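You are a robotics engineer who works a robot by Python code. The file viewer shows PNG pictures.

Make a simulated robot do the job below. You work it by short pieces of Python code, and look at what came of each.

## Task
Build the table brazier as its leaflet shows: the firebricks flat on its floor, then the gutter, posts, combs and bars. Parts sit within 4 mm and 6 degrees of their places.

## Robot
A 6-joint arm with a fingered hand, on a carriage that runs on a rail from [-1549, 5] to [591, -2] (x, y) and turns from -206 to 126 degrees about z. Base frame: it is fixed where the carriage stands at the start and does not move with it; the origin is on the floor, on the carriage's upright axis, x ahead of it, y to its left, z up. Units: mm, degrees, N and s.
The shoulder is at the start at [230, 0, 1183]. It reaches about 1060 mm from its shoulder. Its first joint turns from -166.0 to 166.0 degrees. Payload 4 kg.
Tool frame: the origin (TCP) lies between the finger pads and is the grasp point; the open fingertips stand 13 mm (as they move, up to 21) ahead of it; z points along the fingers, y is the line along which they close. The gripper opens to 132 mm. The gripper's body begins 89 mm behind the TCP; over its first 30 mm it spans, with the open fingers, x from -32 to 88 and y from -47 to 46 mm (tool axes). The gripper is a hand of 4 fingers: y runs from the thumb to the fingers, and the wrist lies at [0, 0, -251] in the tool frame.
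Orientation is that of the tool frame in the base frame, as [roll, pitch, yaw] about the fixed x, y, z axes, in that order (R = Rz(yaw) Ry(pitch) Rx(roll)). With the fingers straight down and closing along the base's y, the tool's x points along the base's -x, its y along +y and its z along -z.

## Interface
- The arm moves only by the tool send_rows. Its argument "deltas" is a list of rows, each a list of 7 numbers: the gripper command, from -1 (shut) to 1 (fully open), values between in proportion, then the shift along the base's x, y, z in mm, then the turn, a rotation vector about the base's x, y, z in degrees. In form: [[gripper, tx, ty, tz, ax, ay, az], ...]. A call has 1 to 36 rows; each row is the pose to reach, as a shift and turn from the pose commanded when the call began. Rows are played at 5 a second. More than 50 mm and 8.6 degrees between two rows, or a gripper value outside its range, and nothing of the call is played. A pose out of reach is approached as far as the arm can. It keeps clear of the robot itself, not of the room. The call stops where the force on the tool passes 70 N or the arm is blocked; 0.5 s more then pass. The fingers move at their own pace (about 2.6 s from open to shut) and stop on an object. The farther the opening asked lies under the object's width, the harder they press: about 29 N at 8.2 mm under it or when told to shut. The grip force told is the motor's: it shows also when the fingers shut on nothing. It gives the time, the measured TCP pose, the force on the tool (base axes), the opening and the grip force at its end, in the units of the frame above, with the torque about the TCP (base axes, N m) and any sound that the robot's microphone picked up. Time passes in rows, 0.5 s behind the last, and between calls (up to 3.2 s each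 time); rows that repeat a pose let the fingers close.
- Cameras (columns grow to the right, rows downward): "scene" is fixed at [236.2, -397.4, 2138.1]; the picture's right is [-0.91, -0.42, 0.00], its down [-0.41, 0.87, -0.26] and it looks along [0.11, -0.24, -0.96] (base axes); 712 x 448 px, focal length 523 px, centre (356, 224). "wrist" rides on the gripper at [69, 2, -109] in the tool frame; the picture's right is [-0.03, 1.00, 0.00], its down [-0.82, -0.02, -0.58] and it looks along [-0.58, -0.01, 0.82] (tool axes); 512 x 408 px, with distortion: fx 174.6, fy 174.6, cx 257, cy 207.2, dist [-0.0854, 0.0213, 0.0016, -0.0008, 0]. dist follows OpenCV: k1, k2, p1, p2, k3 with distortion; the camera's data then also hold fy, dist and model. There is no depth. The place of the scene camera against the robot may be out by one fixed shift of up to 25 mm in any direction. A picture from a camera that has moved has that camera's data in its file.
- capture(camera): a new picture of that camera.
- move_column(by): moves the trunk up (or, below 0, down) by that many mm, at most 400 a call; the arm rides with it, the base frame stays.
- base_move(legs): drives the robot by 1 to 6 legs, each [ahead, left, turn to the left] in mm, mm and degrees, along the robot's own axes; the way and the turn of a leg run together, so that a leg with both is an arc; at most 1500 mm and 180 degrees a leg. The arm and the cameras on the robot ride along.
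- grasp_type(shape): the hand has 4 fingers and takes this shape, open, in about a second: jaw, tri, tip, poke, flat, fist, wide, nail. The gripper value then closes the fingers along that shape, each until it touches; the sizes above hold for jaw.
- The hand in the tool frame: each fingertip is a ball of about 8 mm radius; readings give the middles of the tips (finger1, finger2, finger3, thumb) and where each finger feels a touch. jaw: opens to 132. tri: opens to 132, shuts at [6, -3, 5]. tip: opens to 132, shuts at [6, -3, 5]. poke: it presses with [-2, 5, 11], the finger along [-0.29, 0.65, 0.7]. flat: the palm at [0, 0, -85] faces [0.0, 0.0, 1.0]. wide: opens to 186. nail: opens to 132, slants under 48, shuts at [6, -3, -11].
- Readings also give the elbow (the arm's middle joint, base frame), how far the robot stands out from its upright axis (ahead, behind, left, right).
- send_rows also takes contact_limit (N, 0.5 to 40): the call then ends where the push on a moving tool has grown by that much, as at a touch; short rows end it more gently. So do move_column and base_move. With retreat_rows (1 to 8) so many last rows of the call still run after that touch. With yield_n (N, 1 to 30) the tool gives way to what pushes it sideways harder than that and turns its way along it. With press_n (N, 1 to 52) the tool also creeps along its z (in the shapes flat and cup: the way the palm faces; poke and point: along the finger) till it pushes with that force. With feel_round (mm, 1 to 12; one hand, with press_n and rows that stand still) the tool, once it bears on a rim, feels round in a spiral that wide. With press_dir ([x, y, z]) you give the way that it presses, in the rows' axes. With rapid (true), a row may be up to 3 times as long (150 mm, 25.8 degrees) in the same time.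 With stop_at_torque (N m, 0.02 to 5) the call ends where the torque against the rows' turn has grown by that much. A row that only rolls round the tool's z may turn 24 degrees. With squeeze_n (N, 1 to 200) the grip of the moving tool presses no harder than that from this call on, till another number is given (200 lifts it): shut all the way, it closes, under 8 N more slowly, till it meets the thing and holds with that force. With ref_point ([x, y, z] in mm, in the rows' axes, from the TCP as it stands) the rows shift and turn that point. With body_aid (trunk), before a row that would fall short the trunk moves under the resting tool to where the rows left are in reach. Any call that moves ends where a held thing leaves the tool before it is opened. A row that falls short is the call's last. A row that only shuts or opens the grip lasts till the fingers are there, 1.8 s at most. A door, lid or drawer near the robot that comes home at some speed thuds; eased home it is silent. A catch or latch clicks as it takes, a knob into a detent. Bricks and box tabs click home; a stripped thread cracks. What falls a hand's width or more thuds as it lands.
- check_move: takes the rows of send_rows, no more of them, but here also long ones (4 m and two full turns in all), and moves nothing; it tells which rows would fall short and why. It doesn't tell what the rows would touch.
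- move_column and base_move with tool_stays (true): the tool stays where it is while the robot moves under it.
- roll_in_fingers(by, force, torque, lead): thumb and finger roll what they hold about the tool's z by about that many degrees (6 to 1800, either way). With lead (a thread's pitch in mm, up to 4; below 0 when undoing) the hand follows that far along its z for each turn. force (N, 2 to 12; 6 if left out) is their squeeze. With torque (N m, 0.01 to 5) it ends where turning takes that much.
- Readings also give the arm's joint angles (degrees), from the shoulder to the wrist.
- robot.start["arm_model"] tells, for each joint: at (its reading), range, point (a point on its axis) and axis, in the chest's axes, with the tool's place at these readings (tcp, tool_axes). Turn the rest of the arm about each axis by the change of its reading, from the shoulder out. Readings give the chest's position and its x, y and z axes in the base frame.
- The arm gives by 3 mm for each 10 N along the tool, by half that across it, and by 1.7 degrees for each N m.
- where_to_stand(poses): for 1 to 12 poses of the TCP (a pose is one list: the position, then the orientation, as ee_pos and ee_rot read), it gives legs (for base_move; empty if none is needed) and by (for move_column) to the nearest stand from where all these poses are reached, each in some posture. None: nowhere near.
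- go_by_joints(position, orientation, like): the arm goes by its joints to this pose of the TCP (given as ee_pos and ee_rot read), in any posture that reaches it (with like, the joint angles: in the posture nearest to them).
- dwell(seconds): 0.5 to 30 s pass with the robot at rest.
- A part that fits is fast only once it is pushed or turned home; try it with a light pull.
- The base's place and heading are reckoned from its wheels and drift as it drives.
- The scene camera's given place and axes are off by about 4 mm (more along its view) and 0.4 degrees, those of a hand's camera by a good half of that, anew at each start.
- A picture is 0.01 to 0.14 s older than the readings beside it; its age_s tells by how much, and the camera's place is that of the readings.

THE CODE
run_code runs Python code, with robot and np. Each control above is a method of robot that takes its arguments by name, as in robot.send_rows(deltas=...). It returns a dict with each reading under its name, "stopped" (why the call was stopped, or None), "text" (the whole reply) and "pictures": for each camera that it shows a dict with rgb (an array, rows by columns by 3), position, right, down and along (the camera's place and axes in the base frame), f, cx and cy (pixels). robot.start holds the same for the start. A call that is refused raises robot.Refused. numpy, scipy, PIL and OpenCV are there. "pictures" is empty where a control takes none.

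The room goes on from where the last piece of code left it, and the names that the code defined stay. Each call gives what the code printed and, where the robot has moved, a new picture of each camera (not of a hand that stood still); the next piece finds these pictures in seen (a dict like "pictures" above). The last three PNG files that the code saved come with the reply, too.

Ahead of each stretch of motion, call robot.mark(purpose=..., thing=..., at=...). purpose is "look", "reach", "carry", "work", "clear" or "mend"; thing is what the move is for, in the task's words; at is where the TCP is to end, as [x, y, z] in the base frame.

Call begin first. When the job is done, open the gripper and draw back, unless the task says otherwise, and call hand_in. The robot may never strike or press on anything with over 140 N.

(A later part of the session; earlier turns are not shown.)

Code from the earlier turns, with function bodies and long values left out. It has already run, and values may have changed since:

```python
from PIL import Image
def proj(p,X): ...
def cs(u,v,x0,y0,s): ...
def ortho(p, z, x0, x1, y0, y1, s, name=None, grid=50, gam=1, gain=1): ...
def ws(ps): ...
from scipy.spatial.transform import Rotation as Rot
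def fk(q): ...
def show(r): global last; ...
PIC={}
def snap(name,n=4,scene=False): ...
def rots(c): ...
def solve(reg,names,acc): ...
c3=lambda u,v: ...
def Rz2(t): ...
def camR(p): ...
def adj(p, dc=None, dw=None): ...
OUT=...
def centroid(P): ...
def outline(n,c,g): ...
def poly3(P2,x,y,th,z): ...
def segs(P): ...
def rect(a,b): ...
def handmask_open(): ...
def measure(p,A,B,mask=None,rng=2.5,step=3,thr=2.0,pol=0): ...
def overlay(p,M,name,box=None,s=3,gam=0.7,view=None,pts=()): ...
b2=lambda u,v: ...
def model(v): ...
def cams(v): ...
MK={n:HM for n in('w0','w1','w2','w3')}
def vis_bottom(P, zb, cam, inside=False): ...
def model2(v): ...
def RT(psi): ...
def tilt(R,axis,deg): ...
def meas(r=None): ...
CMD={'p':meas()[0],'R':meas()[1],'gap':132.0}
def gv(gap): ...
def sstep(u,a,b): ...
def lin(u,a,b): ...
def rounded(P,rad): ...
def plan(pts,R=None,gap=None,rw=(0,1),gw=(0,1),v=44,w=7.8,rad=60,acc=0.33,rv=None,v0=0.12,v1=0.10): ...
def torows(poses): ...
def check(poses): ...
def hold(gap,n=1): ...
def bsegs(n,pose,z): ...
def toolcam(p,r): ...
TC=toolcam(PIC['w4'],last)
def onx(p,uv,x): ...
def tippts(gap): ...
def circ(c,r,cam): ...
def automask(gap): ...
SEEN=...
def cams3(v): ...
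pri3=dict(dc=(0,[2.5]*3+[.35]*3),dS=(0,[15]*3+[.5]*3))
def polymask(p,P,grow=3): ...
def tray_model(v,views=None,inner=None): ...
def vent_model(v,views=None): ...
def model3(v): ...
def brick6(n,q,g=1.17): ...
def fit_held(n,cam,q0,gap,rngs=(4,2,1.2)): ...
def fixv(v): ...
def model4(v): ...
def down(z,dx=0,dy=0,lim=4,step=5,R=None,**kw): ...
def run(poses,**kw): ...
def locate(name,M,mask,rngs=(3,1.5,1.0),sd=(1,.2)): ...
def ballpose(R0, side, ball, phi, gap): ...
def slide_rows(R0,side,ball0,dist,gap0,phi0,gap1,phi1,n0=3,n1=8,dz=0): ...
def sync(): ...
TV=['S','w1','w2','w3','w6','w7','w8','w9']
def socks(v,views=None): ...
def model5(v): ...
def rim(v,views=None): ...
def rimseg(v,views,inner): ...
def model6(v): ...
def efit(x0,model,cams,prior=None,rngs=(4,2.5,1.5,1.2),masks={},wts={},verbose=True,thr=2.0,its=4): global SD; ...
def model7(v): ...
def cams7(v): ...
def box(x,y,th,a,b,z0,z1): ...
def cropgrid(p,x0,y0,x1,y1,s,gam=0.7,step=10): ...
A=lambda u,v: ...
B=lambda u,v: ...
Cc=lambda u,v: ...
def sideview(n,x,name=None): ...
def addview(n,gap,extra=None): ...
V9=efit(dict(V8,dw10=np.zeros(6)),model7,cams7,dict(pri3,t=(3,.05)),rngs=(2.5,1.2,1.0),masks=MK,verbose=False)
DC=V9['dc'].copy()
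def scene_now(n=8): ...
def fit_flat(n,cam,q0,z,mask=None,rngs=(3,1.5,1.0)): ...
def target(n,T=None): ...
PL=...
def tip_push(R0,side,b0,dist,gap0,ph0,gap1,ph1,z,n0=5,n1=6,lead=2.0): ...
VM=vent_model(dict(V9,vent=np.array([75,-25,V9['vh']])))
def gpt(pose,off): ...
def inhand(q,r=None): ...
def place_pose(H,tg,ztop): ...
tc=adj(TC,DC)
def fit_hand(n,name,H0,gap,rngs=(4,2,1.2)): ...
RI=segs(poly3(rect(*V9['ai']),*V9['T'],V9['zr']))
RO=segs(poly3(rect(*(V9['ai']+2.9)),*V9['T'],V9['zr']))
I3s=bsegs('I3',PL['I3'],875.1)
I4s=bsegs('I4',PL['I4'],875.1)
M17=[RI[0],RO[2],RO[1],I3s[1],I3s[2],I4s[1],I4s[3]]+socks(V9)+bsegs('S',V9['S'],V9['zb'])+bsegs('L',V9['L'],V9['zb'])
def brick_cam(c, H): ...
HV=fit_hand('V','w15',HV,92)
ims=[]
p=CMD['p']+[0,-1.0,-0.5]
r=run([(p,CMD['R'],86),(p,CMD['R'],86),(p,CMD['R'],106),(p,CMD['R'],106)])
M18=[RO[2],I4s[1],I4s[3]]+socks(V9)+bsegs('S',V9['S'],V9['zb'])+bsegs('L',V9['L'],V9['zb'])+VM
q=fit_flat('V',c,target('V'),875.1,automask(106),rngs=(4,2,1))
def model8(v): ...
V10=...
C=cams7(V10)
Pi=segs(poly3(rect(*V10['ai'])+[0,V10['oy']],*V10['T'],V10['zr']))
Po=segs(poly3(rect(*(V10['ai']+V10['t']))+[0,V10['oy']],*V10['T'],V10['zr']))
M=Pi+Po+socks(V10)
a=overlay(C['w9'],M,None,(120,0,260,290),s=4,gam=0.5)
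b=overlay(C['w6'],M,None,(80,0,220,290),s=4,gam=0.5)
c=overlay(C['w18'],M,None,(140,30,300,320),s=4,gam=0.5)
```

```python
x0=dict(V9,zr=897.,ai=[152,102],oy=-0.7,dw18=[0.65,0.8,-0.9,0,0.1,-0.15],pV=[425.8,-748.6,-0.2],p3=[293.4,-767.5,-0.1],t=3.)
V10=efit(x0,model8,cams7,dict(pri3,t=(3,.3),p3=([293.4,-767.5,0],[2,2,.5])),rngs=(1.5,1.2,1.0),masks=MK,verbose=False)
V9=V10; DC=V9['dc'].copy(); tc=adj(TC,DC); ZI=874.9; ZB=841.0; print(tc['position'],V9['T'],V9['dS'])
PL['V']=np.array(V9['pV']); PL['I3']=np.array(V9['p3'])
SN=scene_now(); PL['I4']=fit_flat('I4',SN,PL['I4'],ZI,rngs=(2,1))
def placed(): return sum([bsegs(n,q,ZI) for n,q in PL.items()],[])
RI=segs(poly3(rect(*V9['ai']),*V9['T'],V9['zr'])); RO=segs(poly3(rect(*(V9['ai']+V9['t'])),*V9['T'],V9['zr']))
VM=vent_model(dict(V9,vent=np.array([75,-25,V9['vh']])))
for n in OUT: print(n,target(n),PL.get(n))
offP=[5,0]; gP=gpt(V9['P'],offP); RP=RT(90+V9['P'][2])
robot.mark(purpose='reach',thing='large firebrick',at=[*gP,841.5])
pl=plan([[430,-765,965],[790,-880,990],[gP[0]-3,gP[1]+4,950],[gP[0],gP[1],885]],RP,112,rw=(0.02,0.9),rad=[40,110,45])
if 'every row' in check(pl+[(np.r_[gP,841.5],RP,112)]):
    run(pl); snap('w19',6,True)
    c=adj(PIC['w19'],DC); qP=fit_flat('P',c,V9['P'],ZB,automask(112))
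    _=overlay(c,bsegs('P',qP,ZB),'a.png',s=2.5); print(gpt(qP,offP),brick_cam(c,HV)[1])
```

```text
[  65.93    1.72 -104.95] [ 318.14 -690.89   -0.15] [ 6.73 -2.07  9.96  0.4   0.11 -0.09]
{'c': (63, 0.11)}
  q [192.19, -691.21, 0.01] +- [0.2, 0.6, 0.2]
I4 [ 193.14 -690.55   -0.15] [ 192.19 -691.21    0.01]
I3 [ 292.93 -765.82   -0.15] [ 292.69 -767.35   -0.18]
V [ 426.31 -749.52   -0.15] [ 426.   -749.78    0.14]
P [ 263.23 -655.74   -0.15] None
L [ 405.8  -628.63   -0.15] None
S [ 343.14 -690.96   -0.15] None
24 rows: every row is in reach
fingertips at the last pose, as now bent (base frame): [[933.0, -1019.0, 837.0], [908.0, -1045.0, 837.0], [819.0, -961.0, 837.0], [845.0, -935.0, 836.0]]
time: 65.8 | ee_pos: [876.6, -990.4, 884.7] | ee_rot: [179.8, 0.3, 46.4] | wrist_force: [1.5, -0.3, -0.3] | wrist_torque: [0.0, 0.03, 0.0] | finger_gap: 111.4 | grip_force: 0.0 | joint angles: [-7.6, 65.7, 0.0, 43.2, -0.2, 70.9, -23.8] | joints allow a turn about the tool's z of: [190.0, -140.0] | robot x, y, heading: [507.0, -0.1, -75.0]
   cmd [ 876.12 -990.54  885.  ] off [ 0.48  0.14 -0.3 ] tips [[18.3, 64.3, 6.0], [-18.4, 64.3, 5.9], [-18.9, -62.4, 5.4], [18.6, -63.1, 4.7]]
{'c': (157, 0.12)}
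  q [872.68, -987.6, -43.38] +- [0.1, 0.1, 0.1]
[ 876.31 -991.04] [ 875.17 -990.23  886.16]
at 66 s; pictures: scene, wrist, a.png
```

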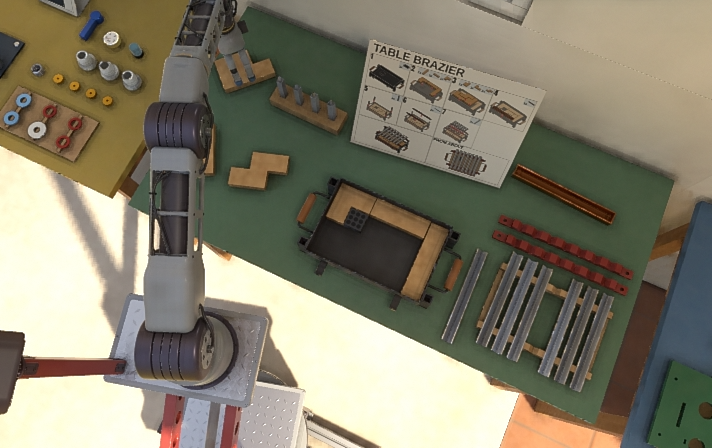

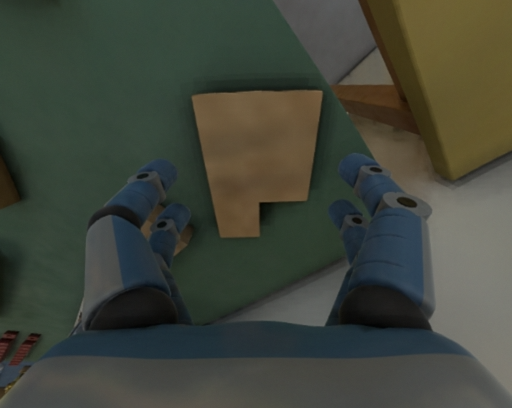

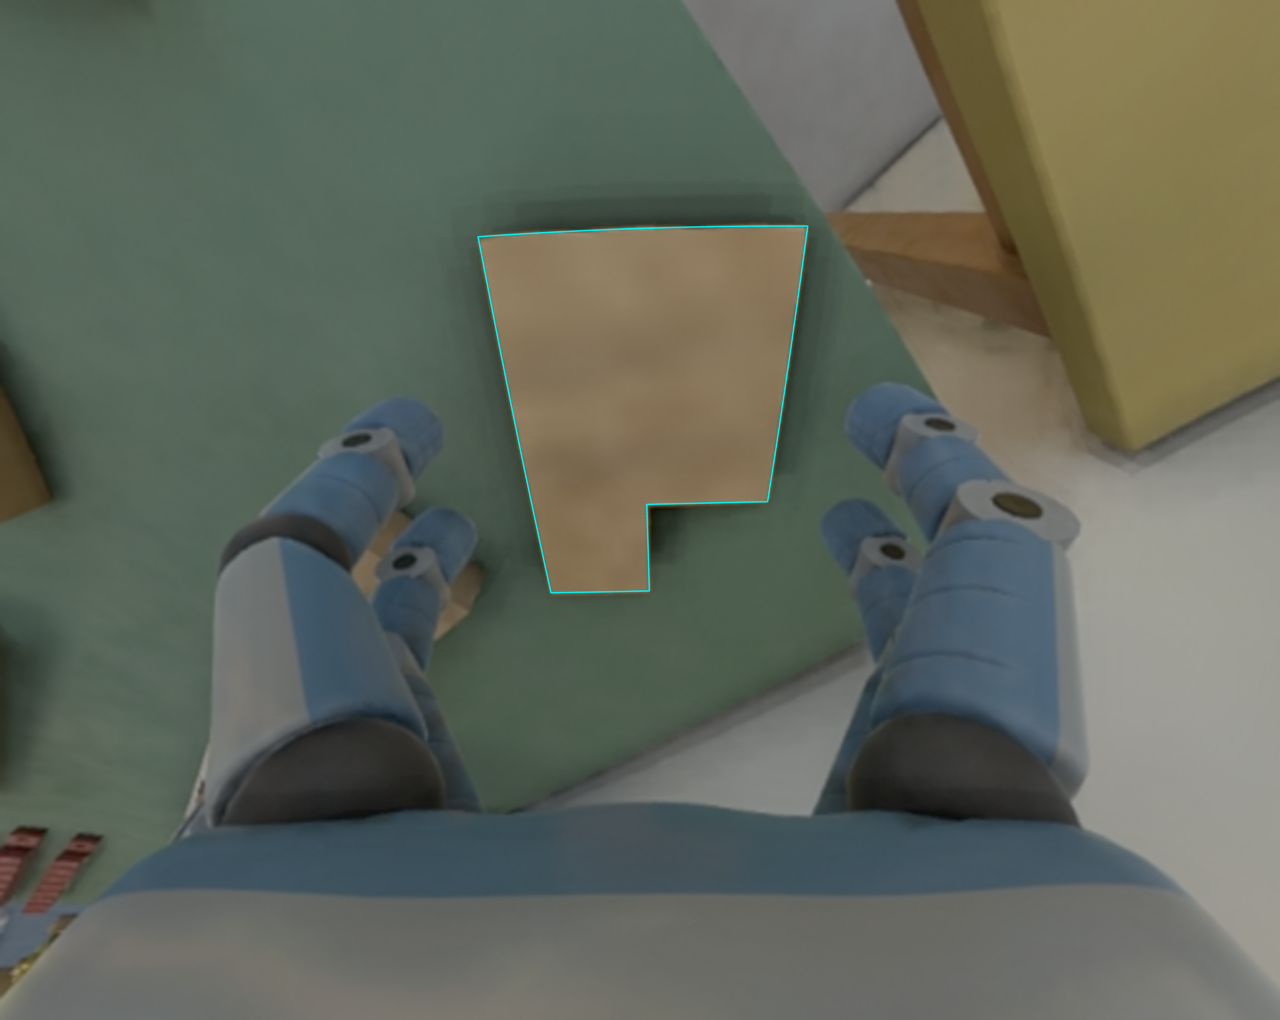

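```python
p=np.array([876.6,-991.0,841.3])
run(plan([p],RP,110,v=22)+[(p,RP,82)]*2)
snap('w20',4)
HP=fit_hand('P','w20',(np.array([0,-5,0.5]),Rot.from_euler('xyz',[180,0,90],degrees=True)),92)
tP=target('P')+[-0.5,0,0]
pP,RPp=place_pose(HP,tP,925); print(pP,RPp.as_euler('xyz',degrees=True))
robot.mark(purpose='carry',thing='large firebrick',at=[pP[0],pP[1],889])
pl=plan([[876,-985,935],[815,-820,965],[pP[0]+3,pP[1]-1,962],pP],RPp,rw=(0.2,0.88),rad=[45,90,30])
if last['grip_force']>12 and 'every row' in check(pl):
    run(pl); snap('w21',6,True)
    def look_held(n,name,H,gap,M,box=(0,0,512,330),s=3):
        c=adj(PIC[name],DC); q0,_=brick_cam(c,H)
        c=locate(name,M,automask(gap)|polymask(c,brick6(n,q0),4)|polymask(c,brick6(n,q0-[0,0,20,0,0,0]),3),rngs=(2.5,1.5,1))
        q,P=brick_cam(c,H); print('held brick at',q,'tcp',P)
        overlay(c,M+segs(brick6(n,q)),'a.png',box,s=s,gam=0.55); return q
    q=look_held('P','w21',HP,92,[RO[0],RO[2],RI[2],RI[3],RO[3]]+socks(V9)+VM+placed()); print(tP)
```

```text
time: 68.3 | ee_pos: [876.8, -991.7, 842.2] | ee_rot: [179.9, 0.3, 46.3] | wrist_force: [0.9, -1.0, -0.4] | mean force: [1.49, -1.08, -0.03] | wrist_torque: [0.07, -0.01, 0.0] | finger_gap: 90.8 | grip_force: 28.9 | touch: [[18.5, 49.6, 6.3], [-17.7, 48.4, 5.8], [-17.6, -49.2, 5.1], [17.9, -48.5, 5.1]] | joint angles: [-7.6, 68.9, 0.0, 43.5, -0.2, 67.5, -23.8] | joints allow a turn about the tool's z of: [190.0, -140.0] | robot x, y, heading: [507.0, -0.1, -75.0]
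   cmd [ 876.6 -991.   841.3] off [ 0.2 -0.7  0.9] tips [[18.5, 52.9, 5.9], [-17.2, 53.3, 6.3], [-17.7, -53.9, 4.2], [18.2, -53.8, 5.6]]
{'c': (131, 0.1)}
  q [0.64, -4.69, 0.45, 180.1, -0.03, 89.55] +- [0.0, 0.1, 0.1, 0.1, 0.3, 0.1]
[ 267.42 -656.44  925.45] [180.    0.   89.4]
23 rows: every row is in reach
fingertips at the last pose, as now bent (base frame): [[321.0, -639.0, 920.0], [320.0, -675.0, 920.0], [213.0, -674.0, 921.0], [214.0, -637.0, 919.0]]
time: 73.3 | ee_pos: [268.0, -655.2, 925.8] | ee_rot: [179.8, 0.2, 89.3] | wrist_force: [0.7, -0.1, -4.3] | wrist_torque: [0.01, 0.0, 0.0] | finger_gap: 90.3 | grip_force: 28.4 | touch: [[18.0, 48.1, 6.0], [-17.9, 49.1, 5.9], [-18.1, -49.4, 5.2], [19.0, -49.7, 4.2]] | joint angles: [54.6, 26.5, 0.0, 114.7, 0.4, 38.8, -129.3] | joints allow a turn about the tool's z of: [300.0, -40.0] | robot x, y, heading: [507.0, -0.1, -75.0]
   cmd [ 267.42 -656.44  925.45] off [0.58 1.24 0.35] tips [[18.5, 52.9, 5.9], [-17.2, 53.3, 6.3], [-17.7, -53.9, 4.2], [18.2, -53.8, 5.6]]
{'c': (193, 0.2)}
  d [-0.37, 0.82, 0.49, -0.04, -0.02, 0.12] +- [0.5, 0.2, 0.4, 0.1, 0.1, 0.0]
held brick at [ 262.75 -654.78  925.77   -0.07   -0.15   -0.22] tcp [ 267.44 -655.47  926.24]
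[ 262.73 -655.74   -0.15]
at 73 s; pictures: scene, wrist, a.png
```

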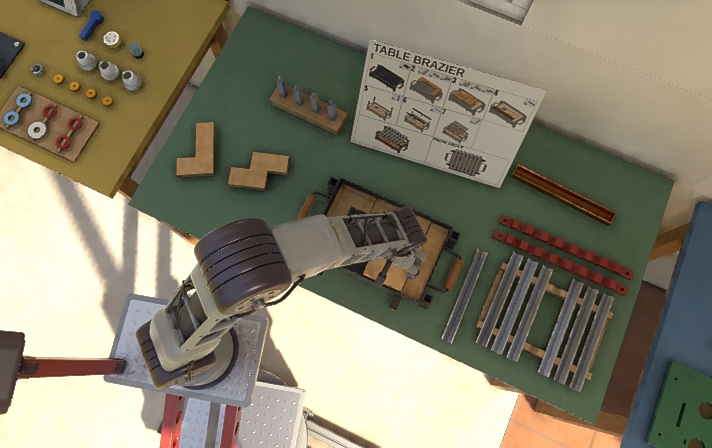

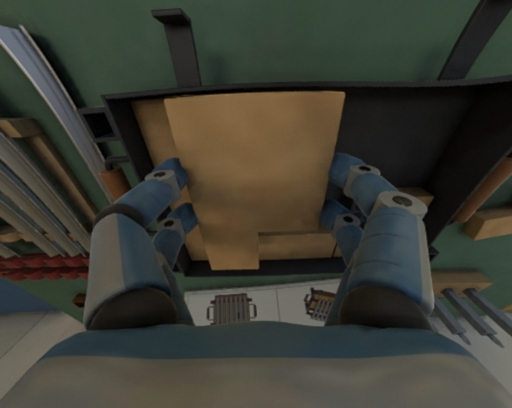

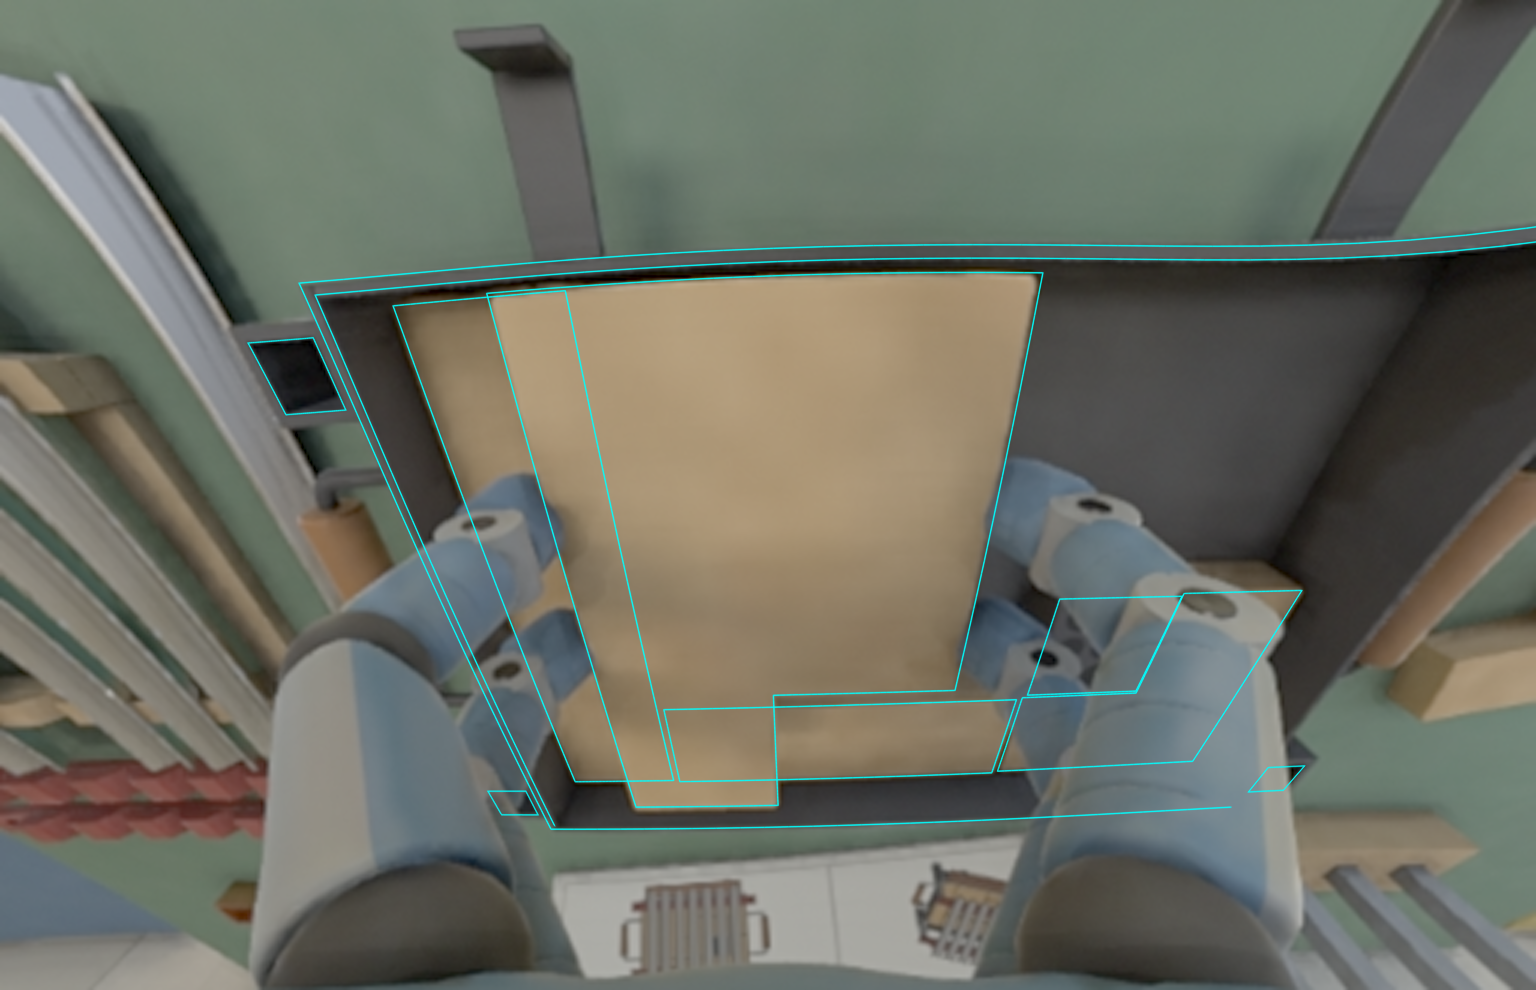

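```python
r=down(888.6,dy=-0.4,lim=3.5,R=RT(89.5))
if not r['stopped'] or CMD['p'][2]<892:
    r=run(hold(106,2)); snap('w22',4,True)
    def look_placed(n,name,gap,M,q0,box=(0,0,512,330),s=3,skip=()):
        c=locate(name,M,automask(gap),rngs=(2.5,1.5,1))
        q=efit(dict(q=np.array(q0,float)),lambda v:[s_ for i,s_ in enumerate(bsegs(n,v['q'],ZI)) if i not in skip],lambda v:{'c':c},dict(q=(q0,[4,4,2])),rngs=(2,1.2),masks={'c':automask(gap)})['q']
        overlay(c,bsegs(n,q,ZI),'a.png',box,s=s,gam=0.6); print(n,q,'target',target(n)); return q
    PL['P']=look_placed('P','w22',106,[RO[0],RO[2],RI[2],RI[3],RO[3]]+socks(V9)+VM,tP)
```

```text
time: 75.7 | ee_pos: [267.9, -656.8, 889.4] | ee_rot: [179.9, 0.2, 89.3] | wrist_force: [0.5, 0.8, -5.4] | wrist_torque: [0.0, -0.01, -0.01] | finger_gap: 89.9 | grip_force: 29.1 | touch: [[17.7, 49.2, 5.8], [-18.2, 48.5, 6.6], [-18.0, -49.7, 4.6], [18.8, -49.3, 5.4]] | joint angles: [54.6, 30.2, 0.0, 115.4, 0.4, 34.3, -129.3] | joints allow a turn about the tool's z of: [300.0, -40.0] | robot x, y, heading: [507.0, -0.1, -75.0] | stopped in row 8: the force on the tool changed by as much as was asked; the commanded pose now lies on the row's line, as far along as the tool got
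   cmd [ 267.42 -656.84  889.7 ] gap 82.0
time: 77.1 | ee_pos: [267.3, -657.3, 890.8] | ee_rot: [179.9, 0.2, 89.3] | wrist_force: [0.4, 0.5, -0.7] | mean force: [0.08, -0.01, -1.21] | wrist_torque: [0.0, 0.0, -0.05] | finger_gap: 105.9 | grip_force: 0.0 | joint angles: [54.5, 30.2, 0.0, 115.5, 0.3, 34.2, -129.2] | joints allow a turn about the tool's z of: [300.0, -40.0] | robot x, y, heading: [507.0, -0.1, -75.0]
   cmd [ 267.42 -656.84  889.7 ] off [-0.12 -0.46  1.1 ] tips [[17.9, 60.6, 5.0], [-18.3, 61.2, 5.2], [-18.4, -60.9, 6.1], [19.2, -61.2, 5.2]]
{'c': (112, 0.24)}
  d [0.72, 0.14, -0.1, 0.11, 0.03, 0.1] +- [0.5, 0.2, 0.4, 0.1, 0.1, 0.0]
{'c': (85, 0.22)}
  q [261.59, -656.78, 0.1] +- [0.1, 0.3, 0.1]
P [ 261.59 -656.78    0.1 ] target [ 263.23 -655.74   -0.15]
at 77 s; pictures: scene, wrist, a.png
```

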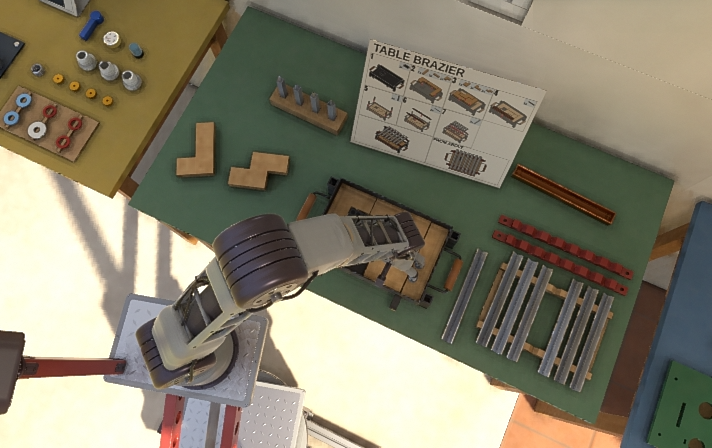

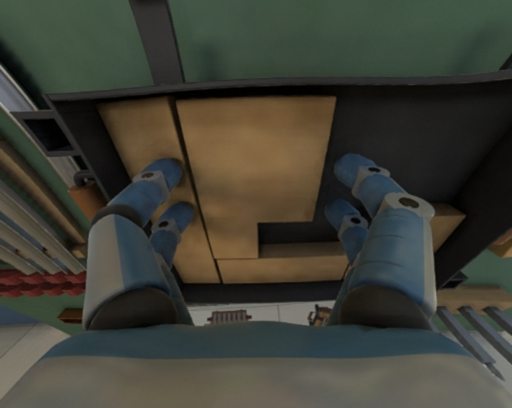

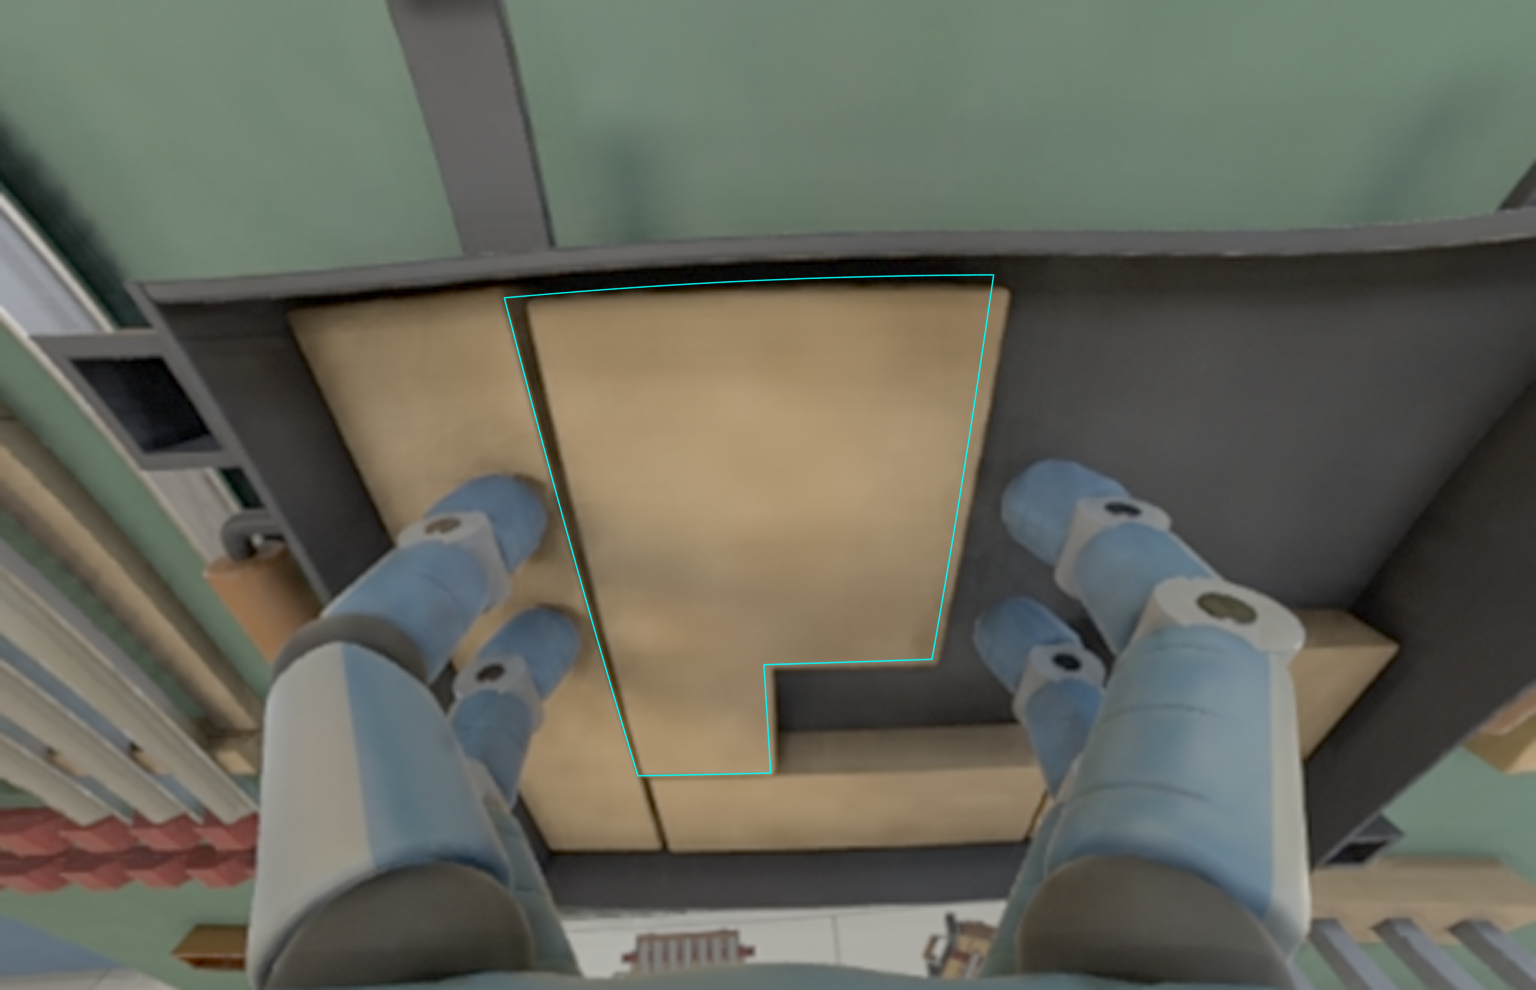

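```python
def bsegs(n,pose,z,skip=()):
    # seen from above, all outlines run the same way round: the brick is on the +normal side
    return [s+(None,POL) for i,s in enumerate(segs(poly3(outline(n,50,1.2),*pose,z))) if i not in skip]
c=adj(PIC['w22'],DC); Pp=poly3(outline('P',50,1.2),*tP,ZI); a,b=proj(c,Pp[1]),proj(c,Pp[2]); t=b-a; POL=int(np.sign(np.array([-t[1],t[0]])@(proj(c,np.r_[tP[:2],ZI])-a))); print(POL)
def look_placed(n,name,gap,M,q0,box=(0,0,512,330),s=3,skip=(),rngs=(5,2.5,1.2)):
    c=locate(name,M,automask(gap),rngs=(2.5,1.5,1))
    q=efit(dict(q=np.array(q0,float)),lambda v:bsegs(n,v['q'],ZI,skip),lambda v:{'c':c},dict(q=(q0,[4,4,2])),rngs=rngs,masks={'c':automask(gap)})['q']
    overlay(c,bsegs(n,q,ZI)+M,'a.png',box,s=s,gam=0.6); print(n,q,'target',target(n)); return q
del PL['P']
PL['P']=look_placed('P','w22',106,[RO[0],RO[2],RI[2],RI[3],RO[3]]+socks(V9)+VM+placed(),[264,-658,0])
```

```text
1
{'c': (305, 0.3)}
  d [-0.47, 0.14, 0.69, 0.09, 0.17, 0.03] +- [0.2, 0.1, 0.1, 0.1, 0.1, 0.0]
{'c': (163, 0.11)}
  q [262.87, -658.68, -0.96] +- [0.1, 0.1, 0.1]
P [ 262.87 -658.68   -0.96] target [ 263.23 -655.74   -0.15]
at 77 s; pictures: a.png
```

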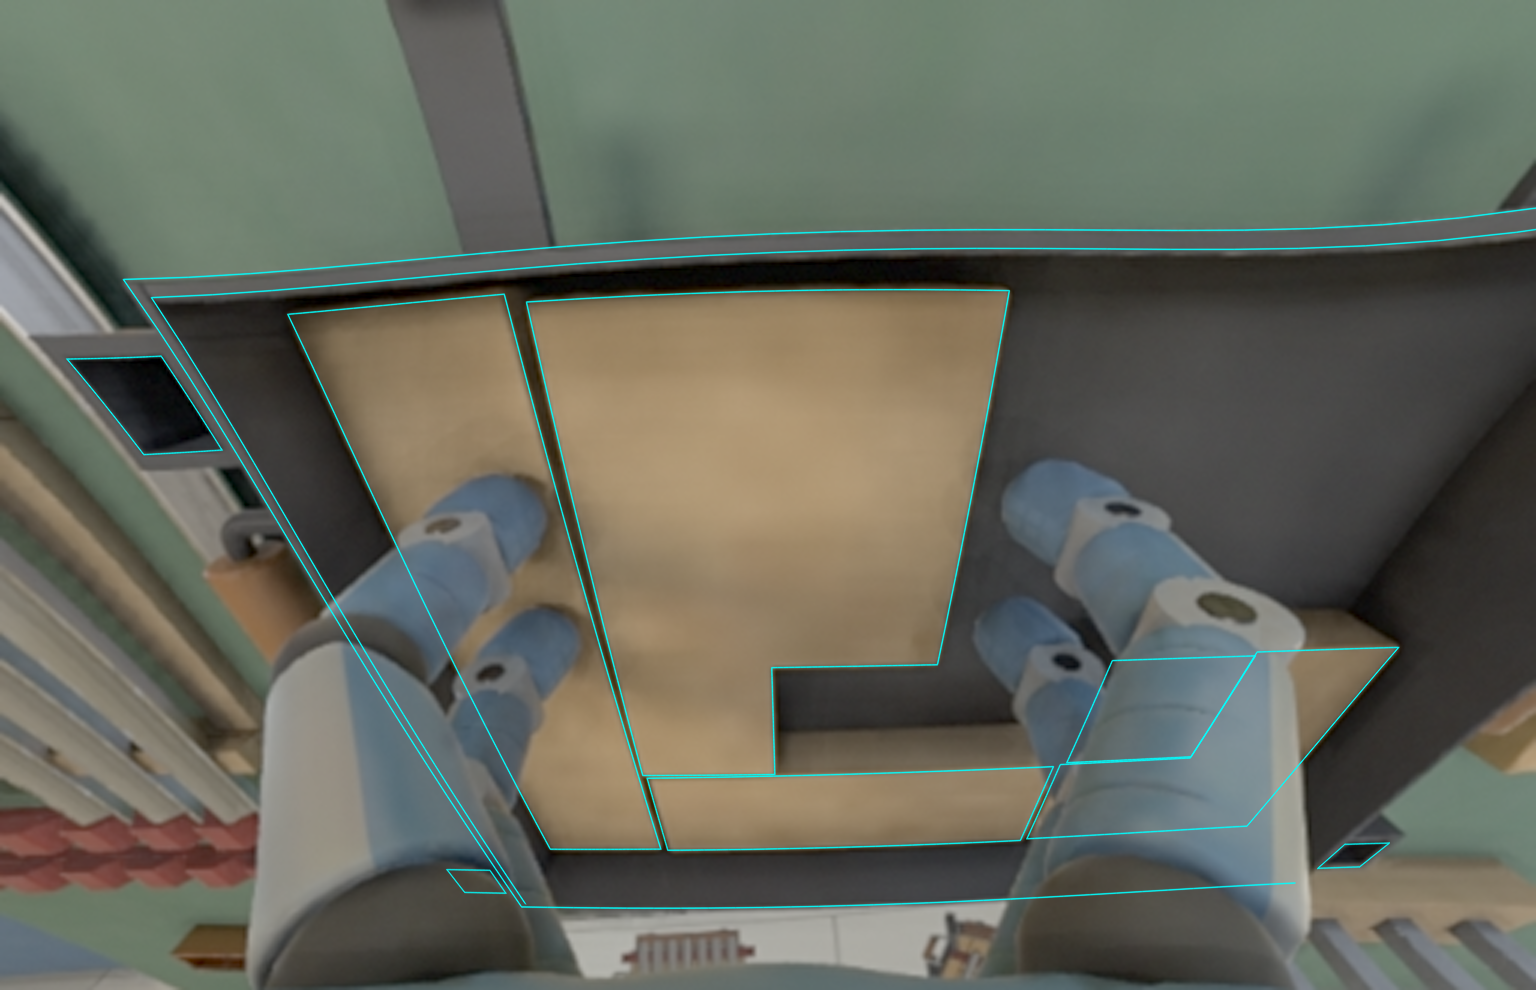

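```python
robot.mark(purpose='mend',thing='large firebrick',at=[267.4,-650.5,886])
p0=CMD['p'].copy(); R0=CMD['R']
run([(p0+[0,0,1],R0,90),(p0+[0,0,1],R0,74),(p0,R0,64),(p0+[0,0,-1.5],R0,64)])
p0=CMD['p'].copy()
ps=[(p0,R0,64)]*3+[(p0+[0,d,0],tilt(R0,[0,0,1],d/6*1.1),64) for d in(1.5,3,4.5,6)]
r=run(ps,press_n=12)
snap('w23',4); del PL['P']
PL['P']=look_placed('P','w23',64,[RO[0],RO[2],RI[2],RI[3],RO[3]]+socks(V9)+VM+placed(),[263,-656.5,-0.4])
print(sync())
```

```text
time: 79.2 | ee_pos: [267.0, -657.7, 890.7] | ee_rot: [179.9, 0.3, 89.3] | wrist_force: [-1.2, 0.4, 4.4] | wrist_torque: [-0.06, -0.08, 0.0] | finger_gap: 57.5 | grip_force: 0.1 | touch: [[19.6, 35.4, 14.2], [-17.2, 33.7, 14.5], [-16.2, -35.7, 13.9], -] | joint angles: [54.6, 30.2, 0.0, 115.5, 0.5, 34.2, -129.3] | joints allow a turn about the tool's z of: [300.0, -40.0] | robot x, y, heading: [507.0, -0.1, -75.0]
   cmd [ 267.42 -656.84  888.2 ] off [-0.42 -0.86  2.5 ] tips [[17.9, 34.0, 4.9], [-17.9, 34.9, 4.5], [-17.5, -35.1, 5.1], [18.4, -37.8, 4.5]]
time: 81.1 | ee_pos: [266.4, -652.6, 890.9] | ee_rot: [180.0, 0.5, 90.4] | wrist_force: [0.2, -3.4, 12.6] | wrist_torque: [-0.02, -0.05, -0.05] | finger_gap: 65.4 | grip_force: 0.0 | touch: [[19.6, 42.8, 14.5], -, [-16.7, -43.3, 15.0], -] | joint angles: [54.9, 29.8, 0.0, 116.3, 0.2, 33.6, -130.5] | joints allow a turn about the tool's z of: [300.0, -40.0] | robot x, y, heading: [507.0, -0.1, -75.0]
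   cmd [ 267.42 -650.84  888.2 ] off [-1.02 -1.76  2.7 ] tips [[18.2, 41.5, 5.3], [-17.7, 39.9, 4.9], [-17.8, -42.4, 5.4], [18.7, -40.0, 4.2]]
{'c': (285, 0.31)}
  d [0.69, 0.35, 0.07, 0.04, 0.12, 0.17] +- [0.3, 0.1, 0.2, 0.1, 0.1, 0.0]
{'c': (116, 0.1)}
  q [263.04, -658.63, -0.89] +- [0.1, 0.1, 0.1]
P [ 263.04 -658.63   -0.89] target [ 263.23 -655.74   -0.15]
   sync [ 267.75 -650.6   885.2 ] was [ 267.42 -650.84  888.2 ]
[ 267.75 -650.6   885.2 ]
at 81 s; pictures: scene, wrist, a.png
```

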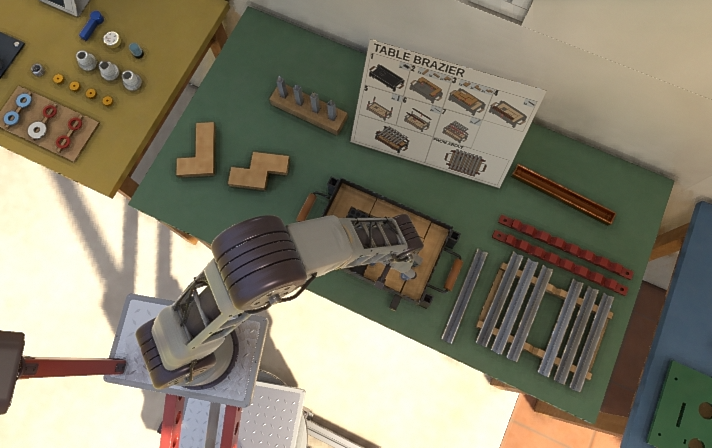

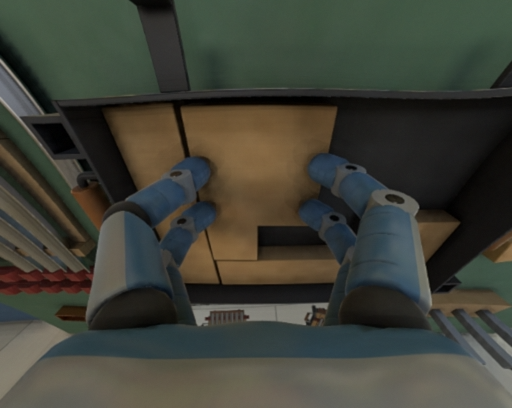

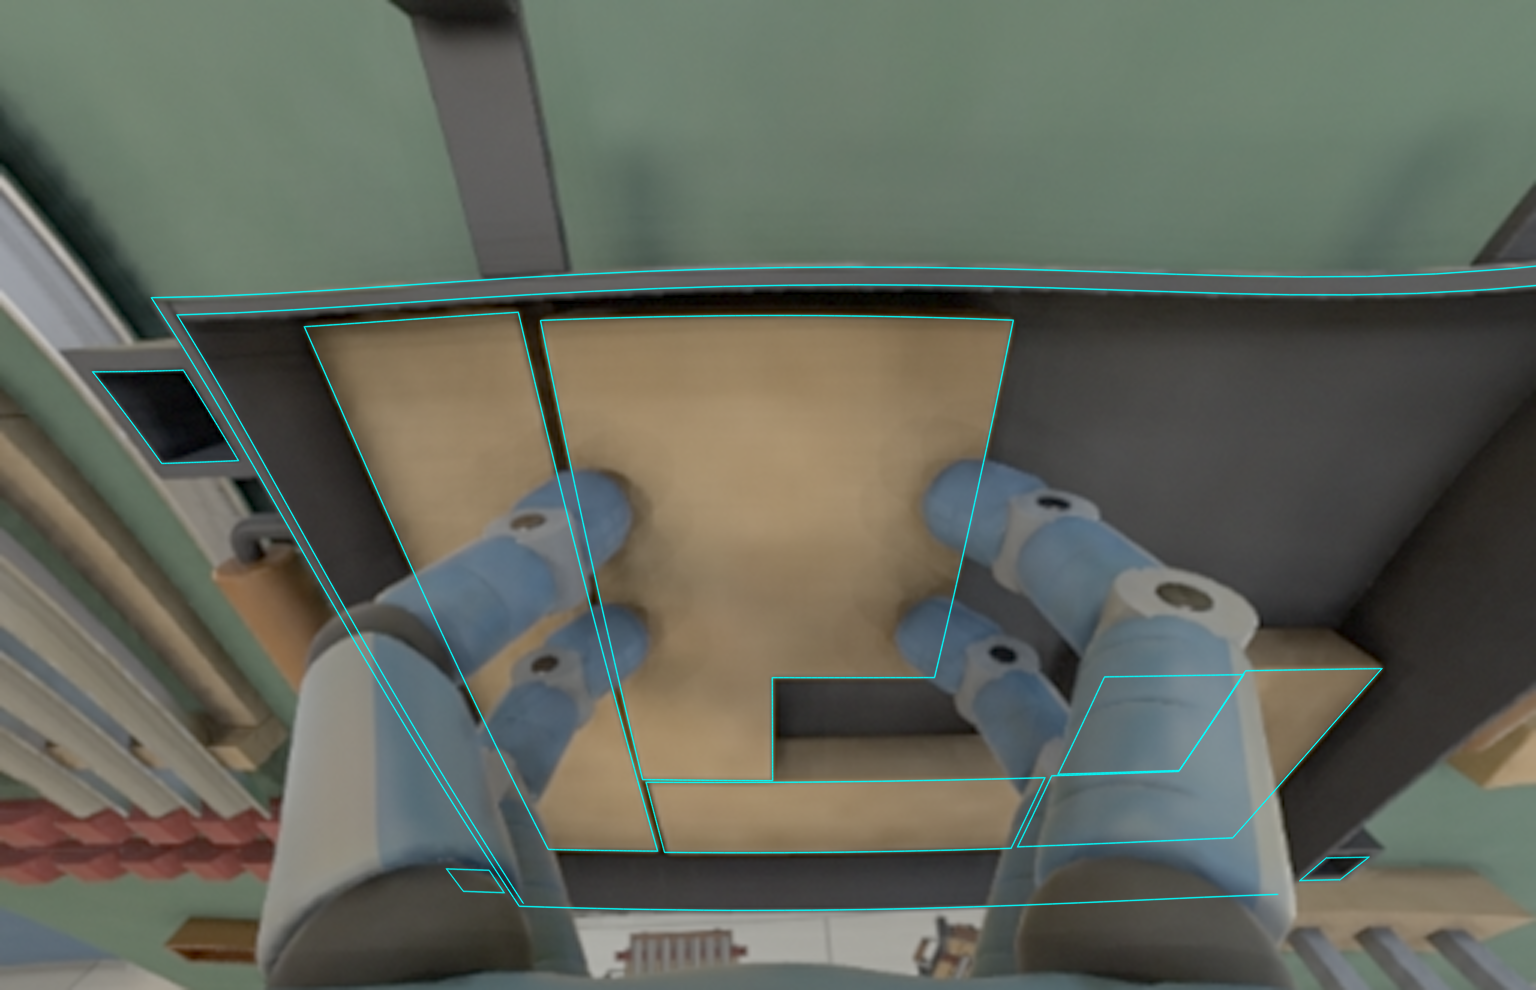

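```python
CMD['p']=np.array([267.5,-650.8,885.2])
robot.mark(purpose='mend',thing='large firebrick',at=[304,-685,884])
def backpair(b,ph,g):
    R=tilt(RT(90),[1,0,0],ph); return (np.array(b,float)-R.apply([-18,0,5]),R,g)
print(backpair([304,-700,871],27,10)[1].apply([0,0,-100]),backpair([304,-700,871],27,10)[0])
ps=[backpair(*a) for a in(([270,-672,890],2,60),([278,-682,893],7,48),([289,-695,892],13,36),([299,-705,888],19,24),([304,-709,883],24,14),([304,-709,877],27,10),([304,-707.5,872.5],27,10),([304,-705,871],27,10))]
if 'every row' in check(ps):
    r=run(ps)
    if not r['stopped']:
        r=run([backpair([304,y,871],27,10) for y in(-702,-699.3)],contact_limit=8)
        P,R=meas(); print([P+R.apply(t) for t in last['fingertips']])
        snap('w24',4); del PL['P']
        PL['P']=look_placed('P','w24',10,[RO[0],RO[2],RI[2],RI[3],RO[3]]+socks(V9)+VM+placed(),[263,-657,0])
```

```text
[ -0.  -45.4  89.1] [ 304.   -686.23  883.63]
8 rows: every row is in reach
fingertips at the last pose, as now bent (base frame): [[346.0, -673.0, 888.0], [344.0, -705.0, 871.0], [262.0, -704.0, 870.0], [264.0, -672.0, 888.0]]
time: 83.1 | ee_pos: [303.6, -691.8, 883.5] | ee_rot: [179.9, -27.0, 90.0] | wrist_force: [0.1, 0.4, 0.0] | wrist_torque: [0.02, 0.0, 0.02] | finger_gap: 9.2 | grip_force: 0.0 | joint angles: [42.7, 43.2, 0.0, 95.7, -13.2, 66.0, -109.6] | joints allow a turn about the tool's z of: [280.0, -60.0] | robot x, y, heading: [507.0, -0.1, -75.0]
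   cmd [ 304.   -691.23  883.63] off [-0.4  -0.57 -0.13] tips [[18.0, 13.7, 5.0], [-17.5, 13.5, 4.7], [-18.3, -12.3, 5.5], [18.7, -13.2, 5.9]]
time: 83.9 | ee_pos: [304.0, -686.4, 885.3] | ee_rot: [179.9, -26.9, 90.0] | wrist_force: [-0.7, -1.0, 0.2] | wrist_torque: [-0.04, 0.03, 0.01] | finger_gap: 9.1 | grip_force: 0.1 | touch: [-, [-13.4, 12.3, 15.6], -, -] | joint angles: [42.9, 42.7, 0.0, 96.7, -13.4, 65.4, -109.6] | joints allow a turn about the tool's z of: [280.0, -60.0] | robot x, y, heading: [507.0, -0.1, -75.0]
   cmd [ 304.   -685.53  883.63] off [ 0.   -0.87  1.67] tips [[18.0, 13.7, 5.0], [-17.7, 12.5, 6.5], [-18.3, -12.3, 5.5], [18.7, -13.2, 5.9]]
[array([ 317.71, -668.1 ,  889.01]), array([ 316.51, -699.25,  871.51]), array([ 291.71, -700.22,  872.1 ]), array([ 290.81, -667.04,  888.48])]
{'c': (252, 0.24)}
  d [0.06, 1.01, -0.78, 0.0, -0.02, -0.1] +- [0.2, 0.2, 0.1, 0.1, 0.0, 0.0]
{'c': (101, 0.19)}
  q [262.24, -657.86, 0.07] +- [0.1, 0.1, 0.1]
P [ 262.24 -657.86    0.07] target [ 263.23 -655.74   -0.15]
at 84 s; pictures: scene, wrist, a.png
```

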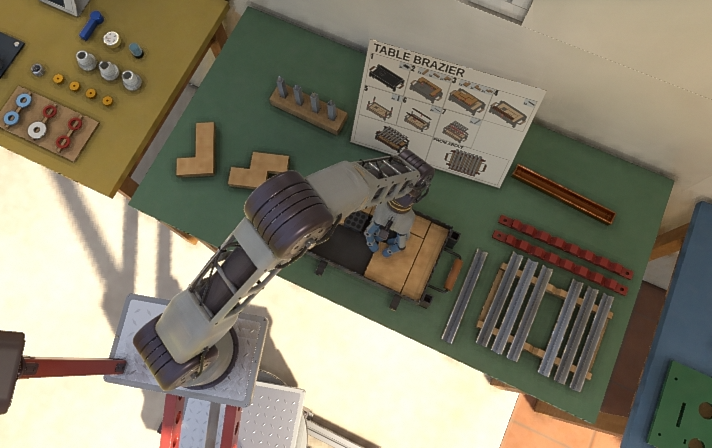

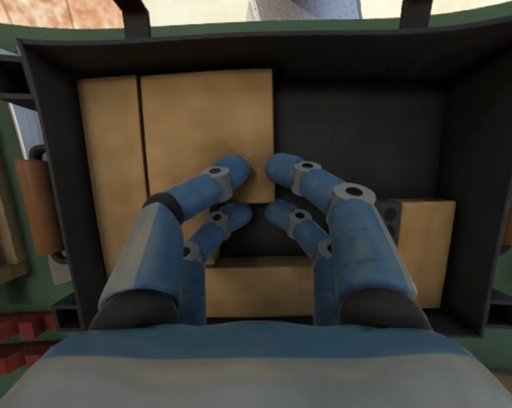

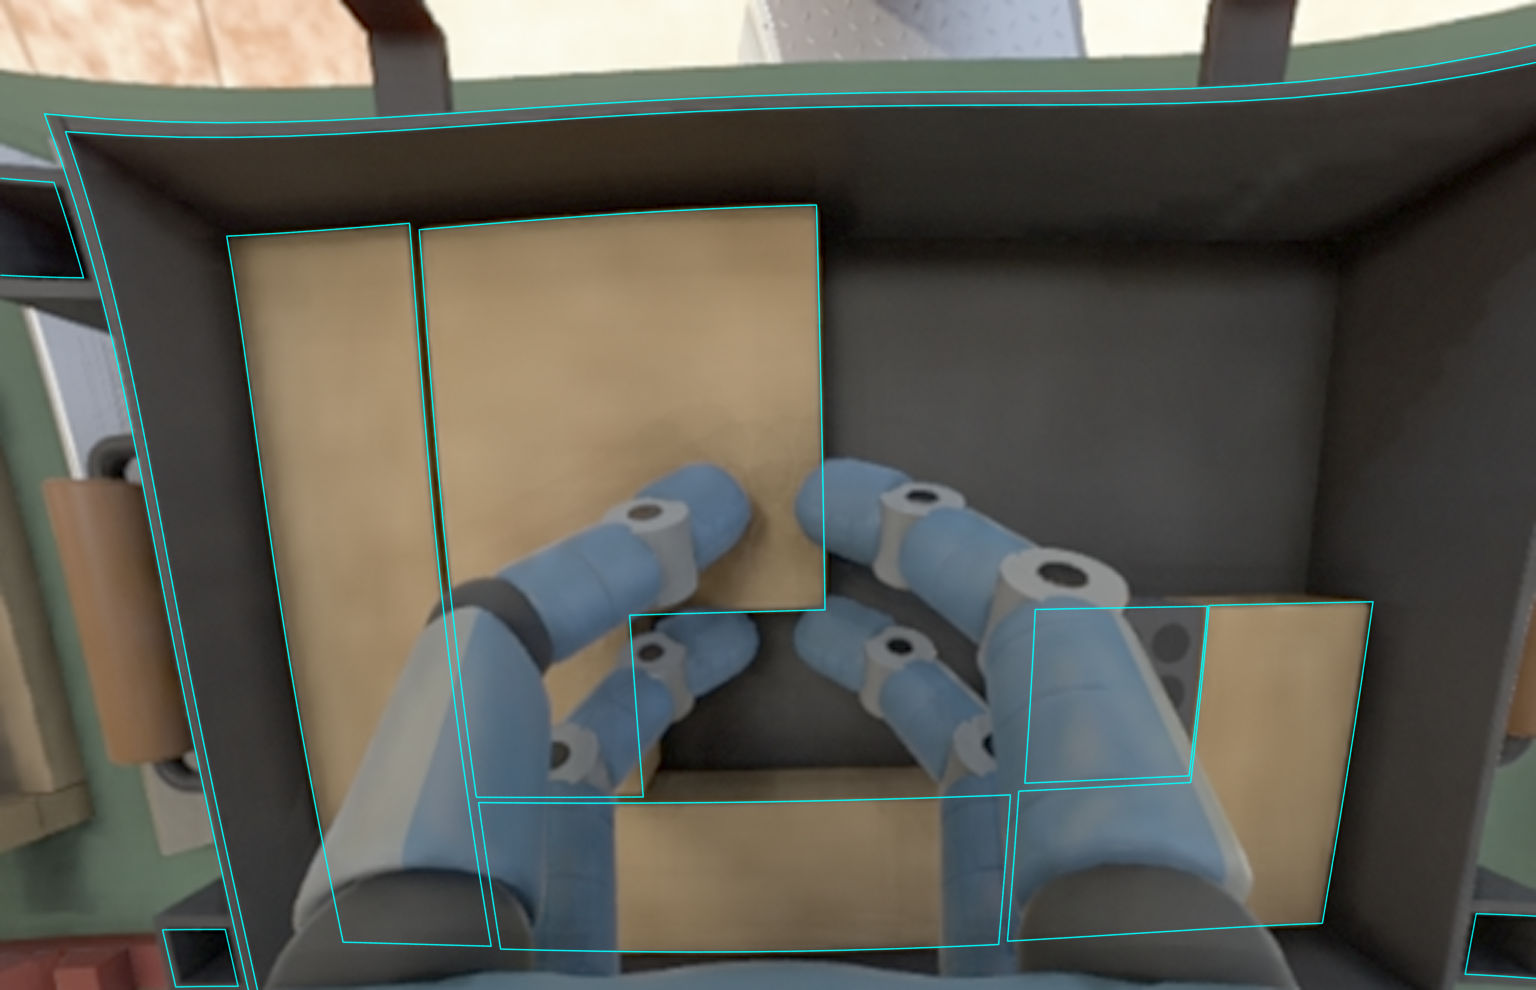

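```python
r=run([backpair([304,y,870.5],27,10) for y in(-698,-696.9)],contact_limit=8)
offL=[-16.5,12.5]; gL=gpt(V9['L'],offL); RL=RT(V9['L'][2]); print(gL)
robot.mark(purpose='reach',thing='L firebrick',at=[*gL,841.5])
pl=plan([CMD['p']+[0,-12,50],[400,-700,960],[gL[0]-5,gL[1],950],[gL[0],gL[1],885]],RL,64,rw=(0.04,0.75),gw=(0.15,0.8),rad=[25,60,55])
if 'every row' in check(pl+[(np.r_[gL,841.5],RL,64)]):
    run(pl); snap('w25',6,True)
    c=adj(PIC['w25'],DC); qL=fit_flat('L',c,V9['L'],ZB,automask(64))
    _=overlay(c,bsegs('L',qL,ZB),'a.png',s=2); print(gpt(qL,offL),brick_cam(c,HV)[1])
    SN=scene_now(); PL['P']=fit_flat('P',SN,[262,-656,0.5],ZI,rngs=(1.5,1))
    for n in('V','I3','I4'): print(n,PL[n]); fit_flat(n,SN,PL[n],ZI,rngs=(1.2,1))
    _=overlay(SN,placed()+VM,'b.png',(295,170,465,315),s=7)
```

```text
time: 84.8 | ee_pos: [302.4, -682.3, 883.8] | ee_rot: [179.9, -26.9, 90.1] | wrist_force: [0.3, -1.6, 0.2] | wrist_torque: [-0.03, -0.03, 0.02] | finger_gap: 9.1 | grip_force: 0.0 | touch: [-, -, [-14.5, -11.5, 13.9], -] | joint angles: [43.1, 42.5, 0.0, 97.1, -13.5, 65.1, -109.7] | joints allow a turn about the tool's z of: [280.0, -60.0] | robot x, y, heading: [507.0, -0.1, -75.0]
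   cmd [ 304.   -683.13  883.13] off [-1.6   0.83  0.67] tips [[18.0, 13.7, 5.0], [-17.7, 12.5, 6.5], [-18.3, -12.3, 5.5], [18.7, -13.2, 5.9]]
[ 853.1 -739.5]
19 rows: every row is in reach
fingertips at the last pose, as now bent (base frame): [[856.0, -717.0, 837.0], [873.0, -749.0, 836.0], [850.0, -761.0, 837.0], [833.0, -729.0, 836.0]]
time: 88.7 | ee_pos: [855.0, -738.7, 886.4] | ee_rot: [179.9, 0.3, 118.5] | wrist_force: [0.8, -0.1, 0.2] | wrist_torque: [0.0, -0.01, 0.0] | finger_gap: 63.1 | grip_force: 0.0 | joint angles: [-15.5, 34.5, 0.0, 107.6, -0.1, 37.5, -88.0] | joints allow a turn about the tool's z of: [260.0, -80.0] | robot x, y, heading: [507.0, -0.1, -75.0]
   cmd [ 853.1 -739.5  885. ] off [1.9 0.8 1.4] tips [[18.2, 40.4, 5.0], [-17.9, 39.9, 5.6], [-17.8, -40.2, 5.9], [19.3, -39.6, 4.8]]
{'c': (165, 0.2)}
  q [856.46, -720.05, 118.41] +- [0.1, 0.1, 0.1]
[ 853.31 -740.51] [ 853.36 -740.34  885.47]
{'c': (62, 0.1)}
  q [262.41, -656.01, 0.76] +- [0.3, 0.5, 0.3]
V [ 426.   -749.78    0.14]
{'c': (48, 0.02)}
  q [425.87, -750.12, 0.63] +- [0.4, 0.3, 0.5]
I3 [ 292.69 -767.35   -0.18]
{'c': (50, 0.1)}
  q [292.89, -767.83, 0.04] +- [0.6, 0.3, 0.4]
I4 [ 192.19 -691.21    0.01]
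{'c': (62, 0.21)}
  q [191.65, -691.31, 0.23] +- [0.3, 0.6, 0.3]
at 89 s; pictures: scene, wrist, a.png, b.png
```

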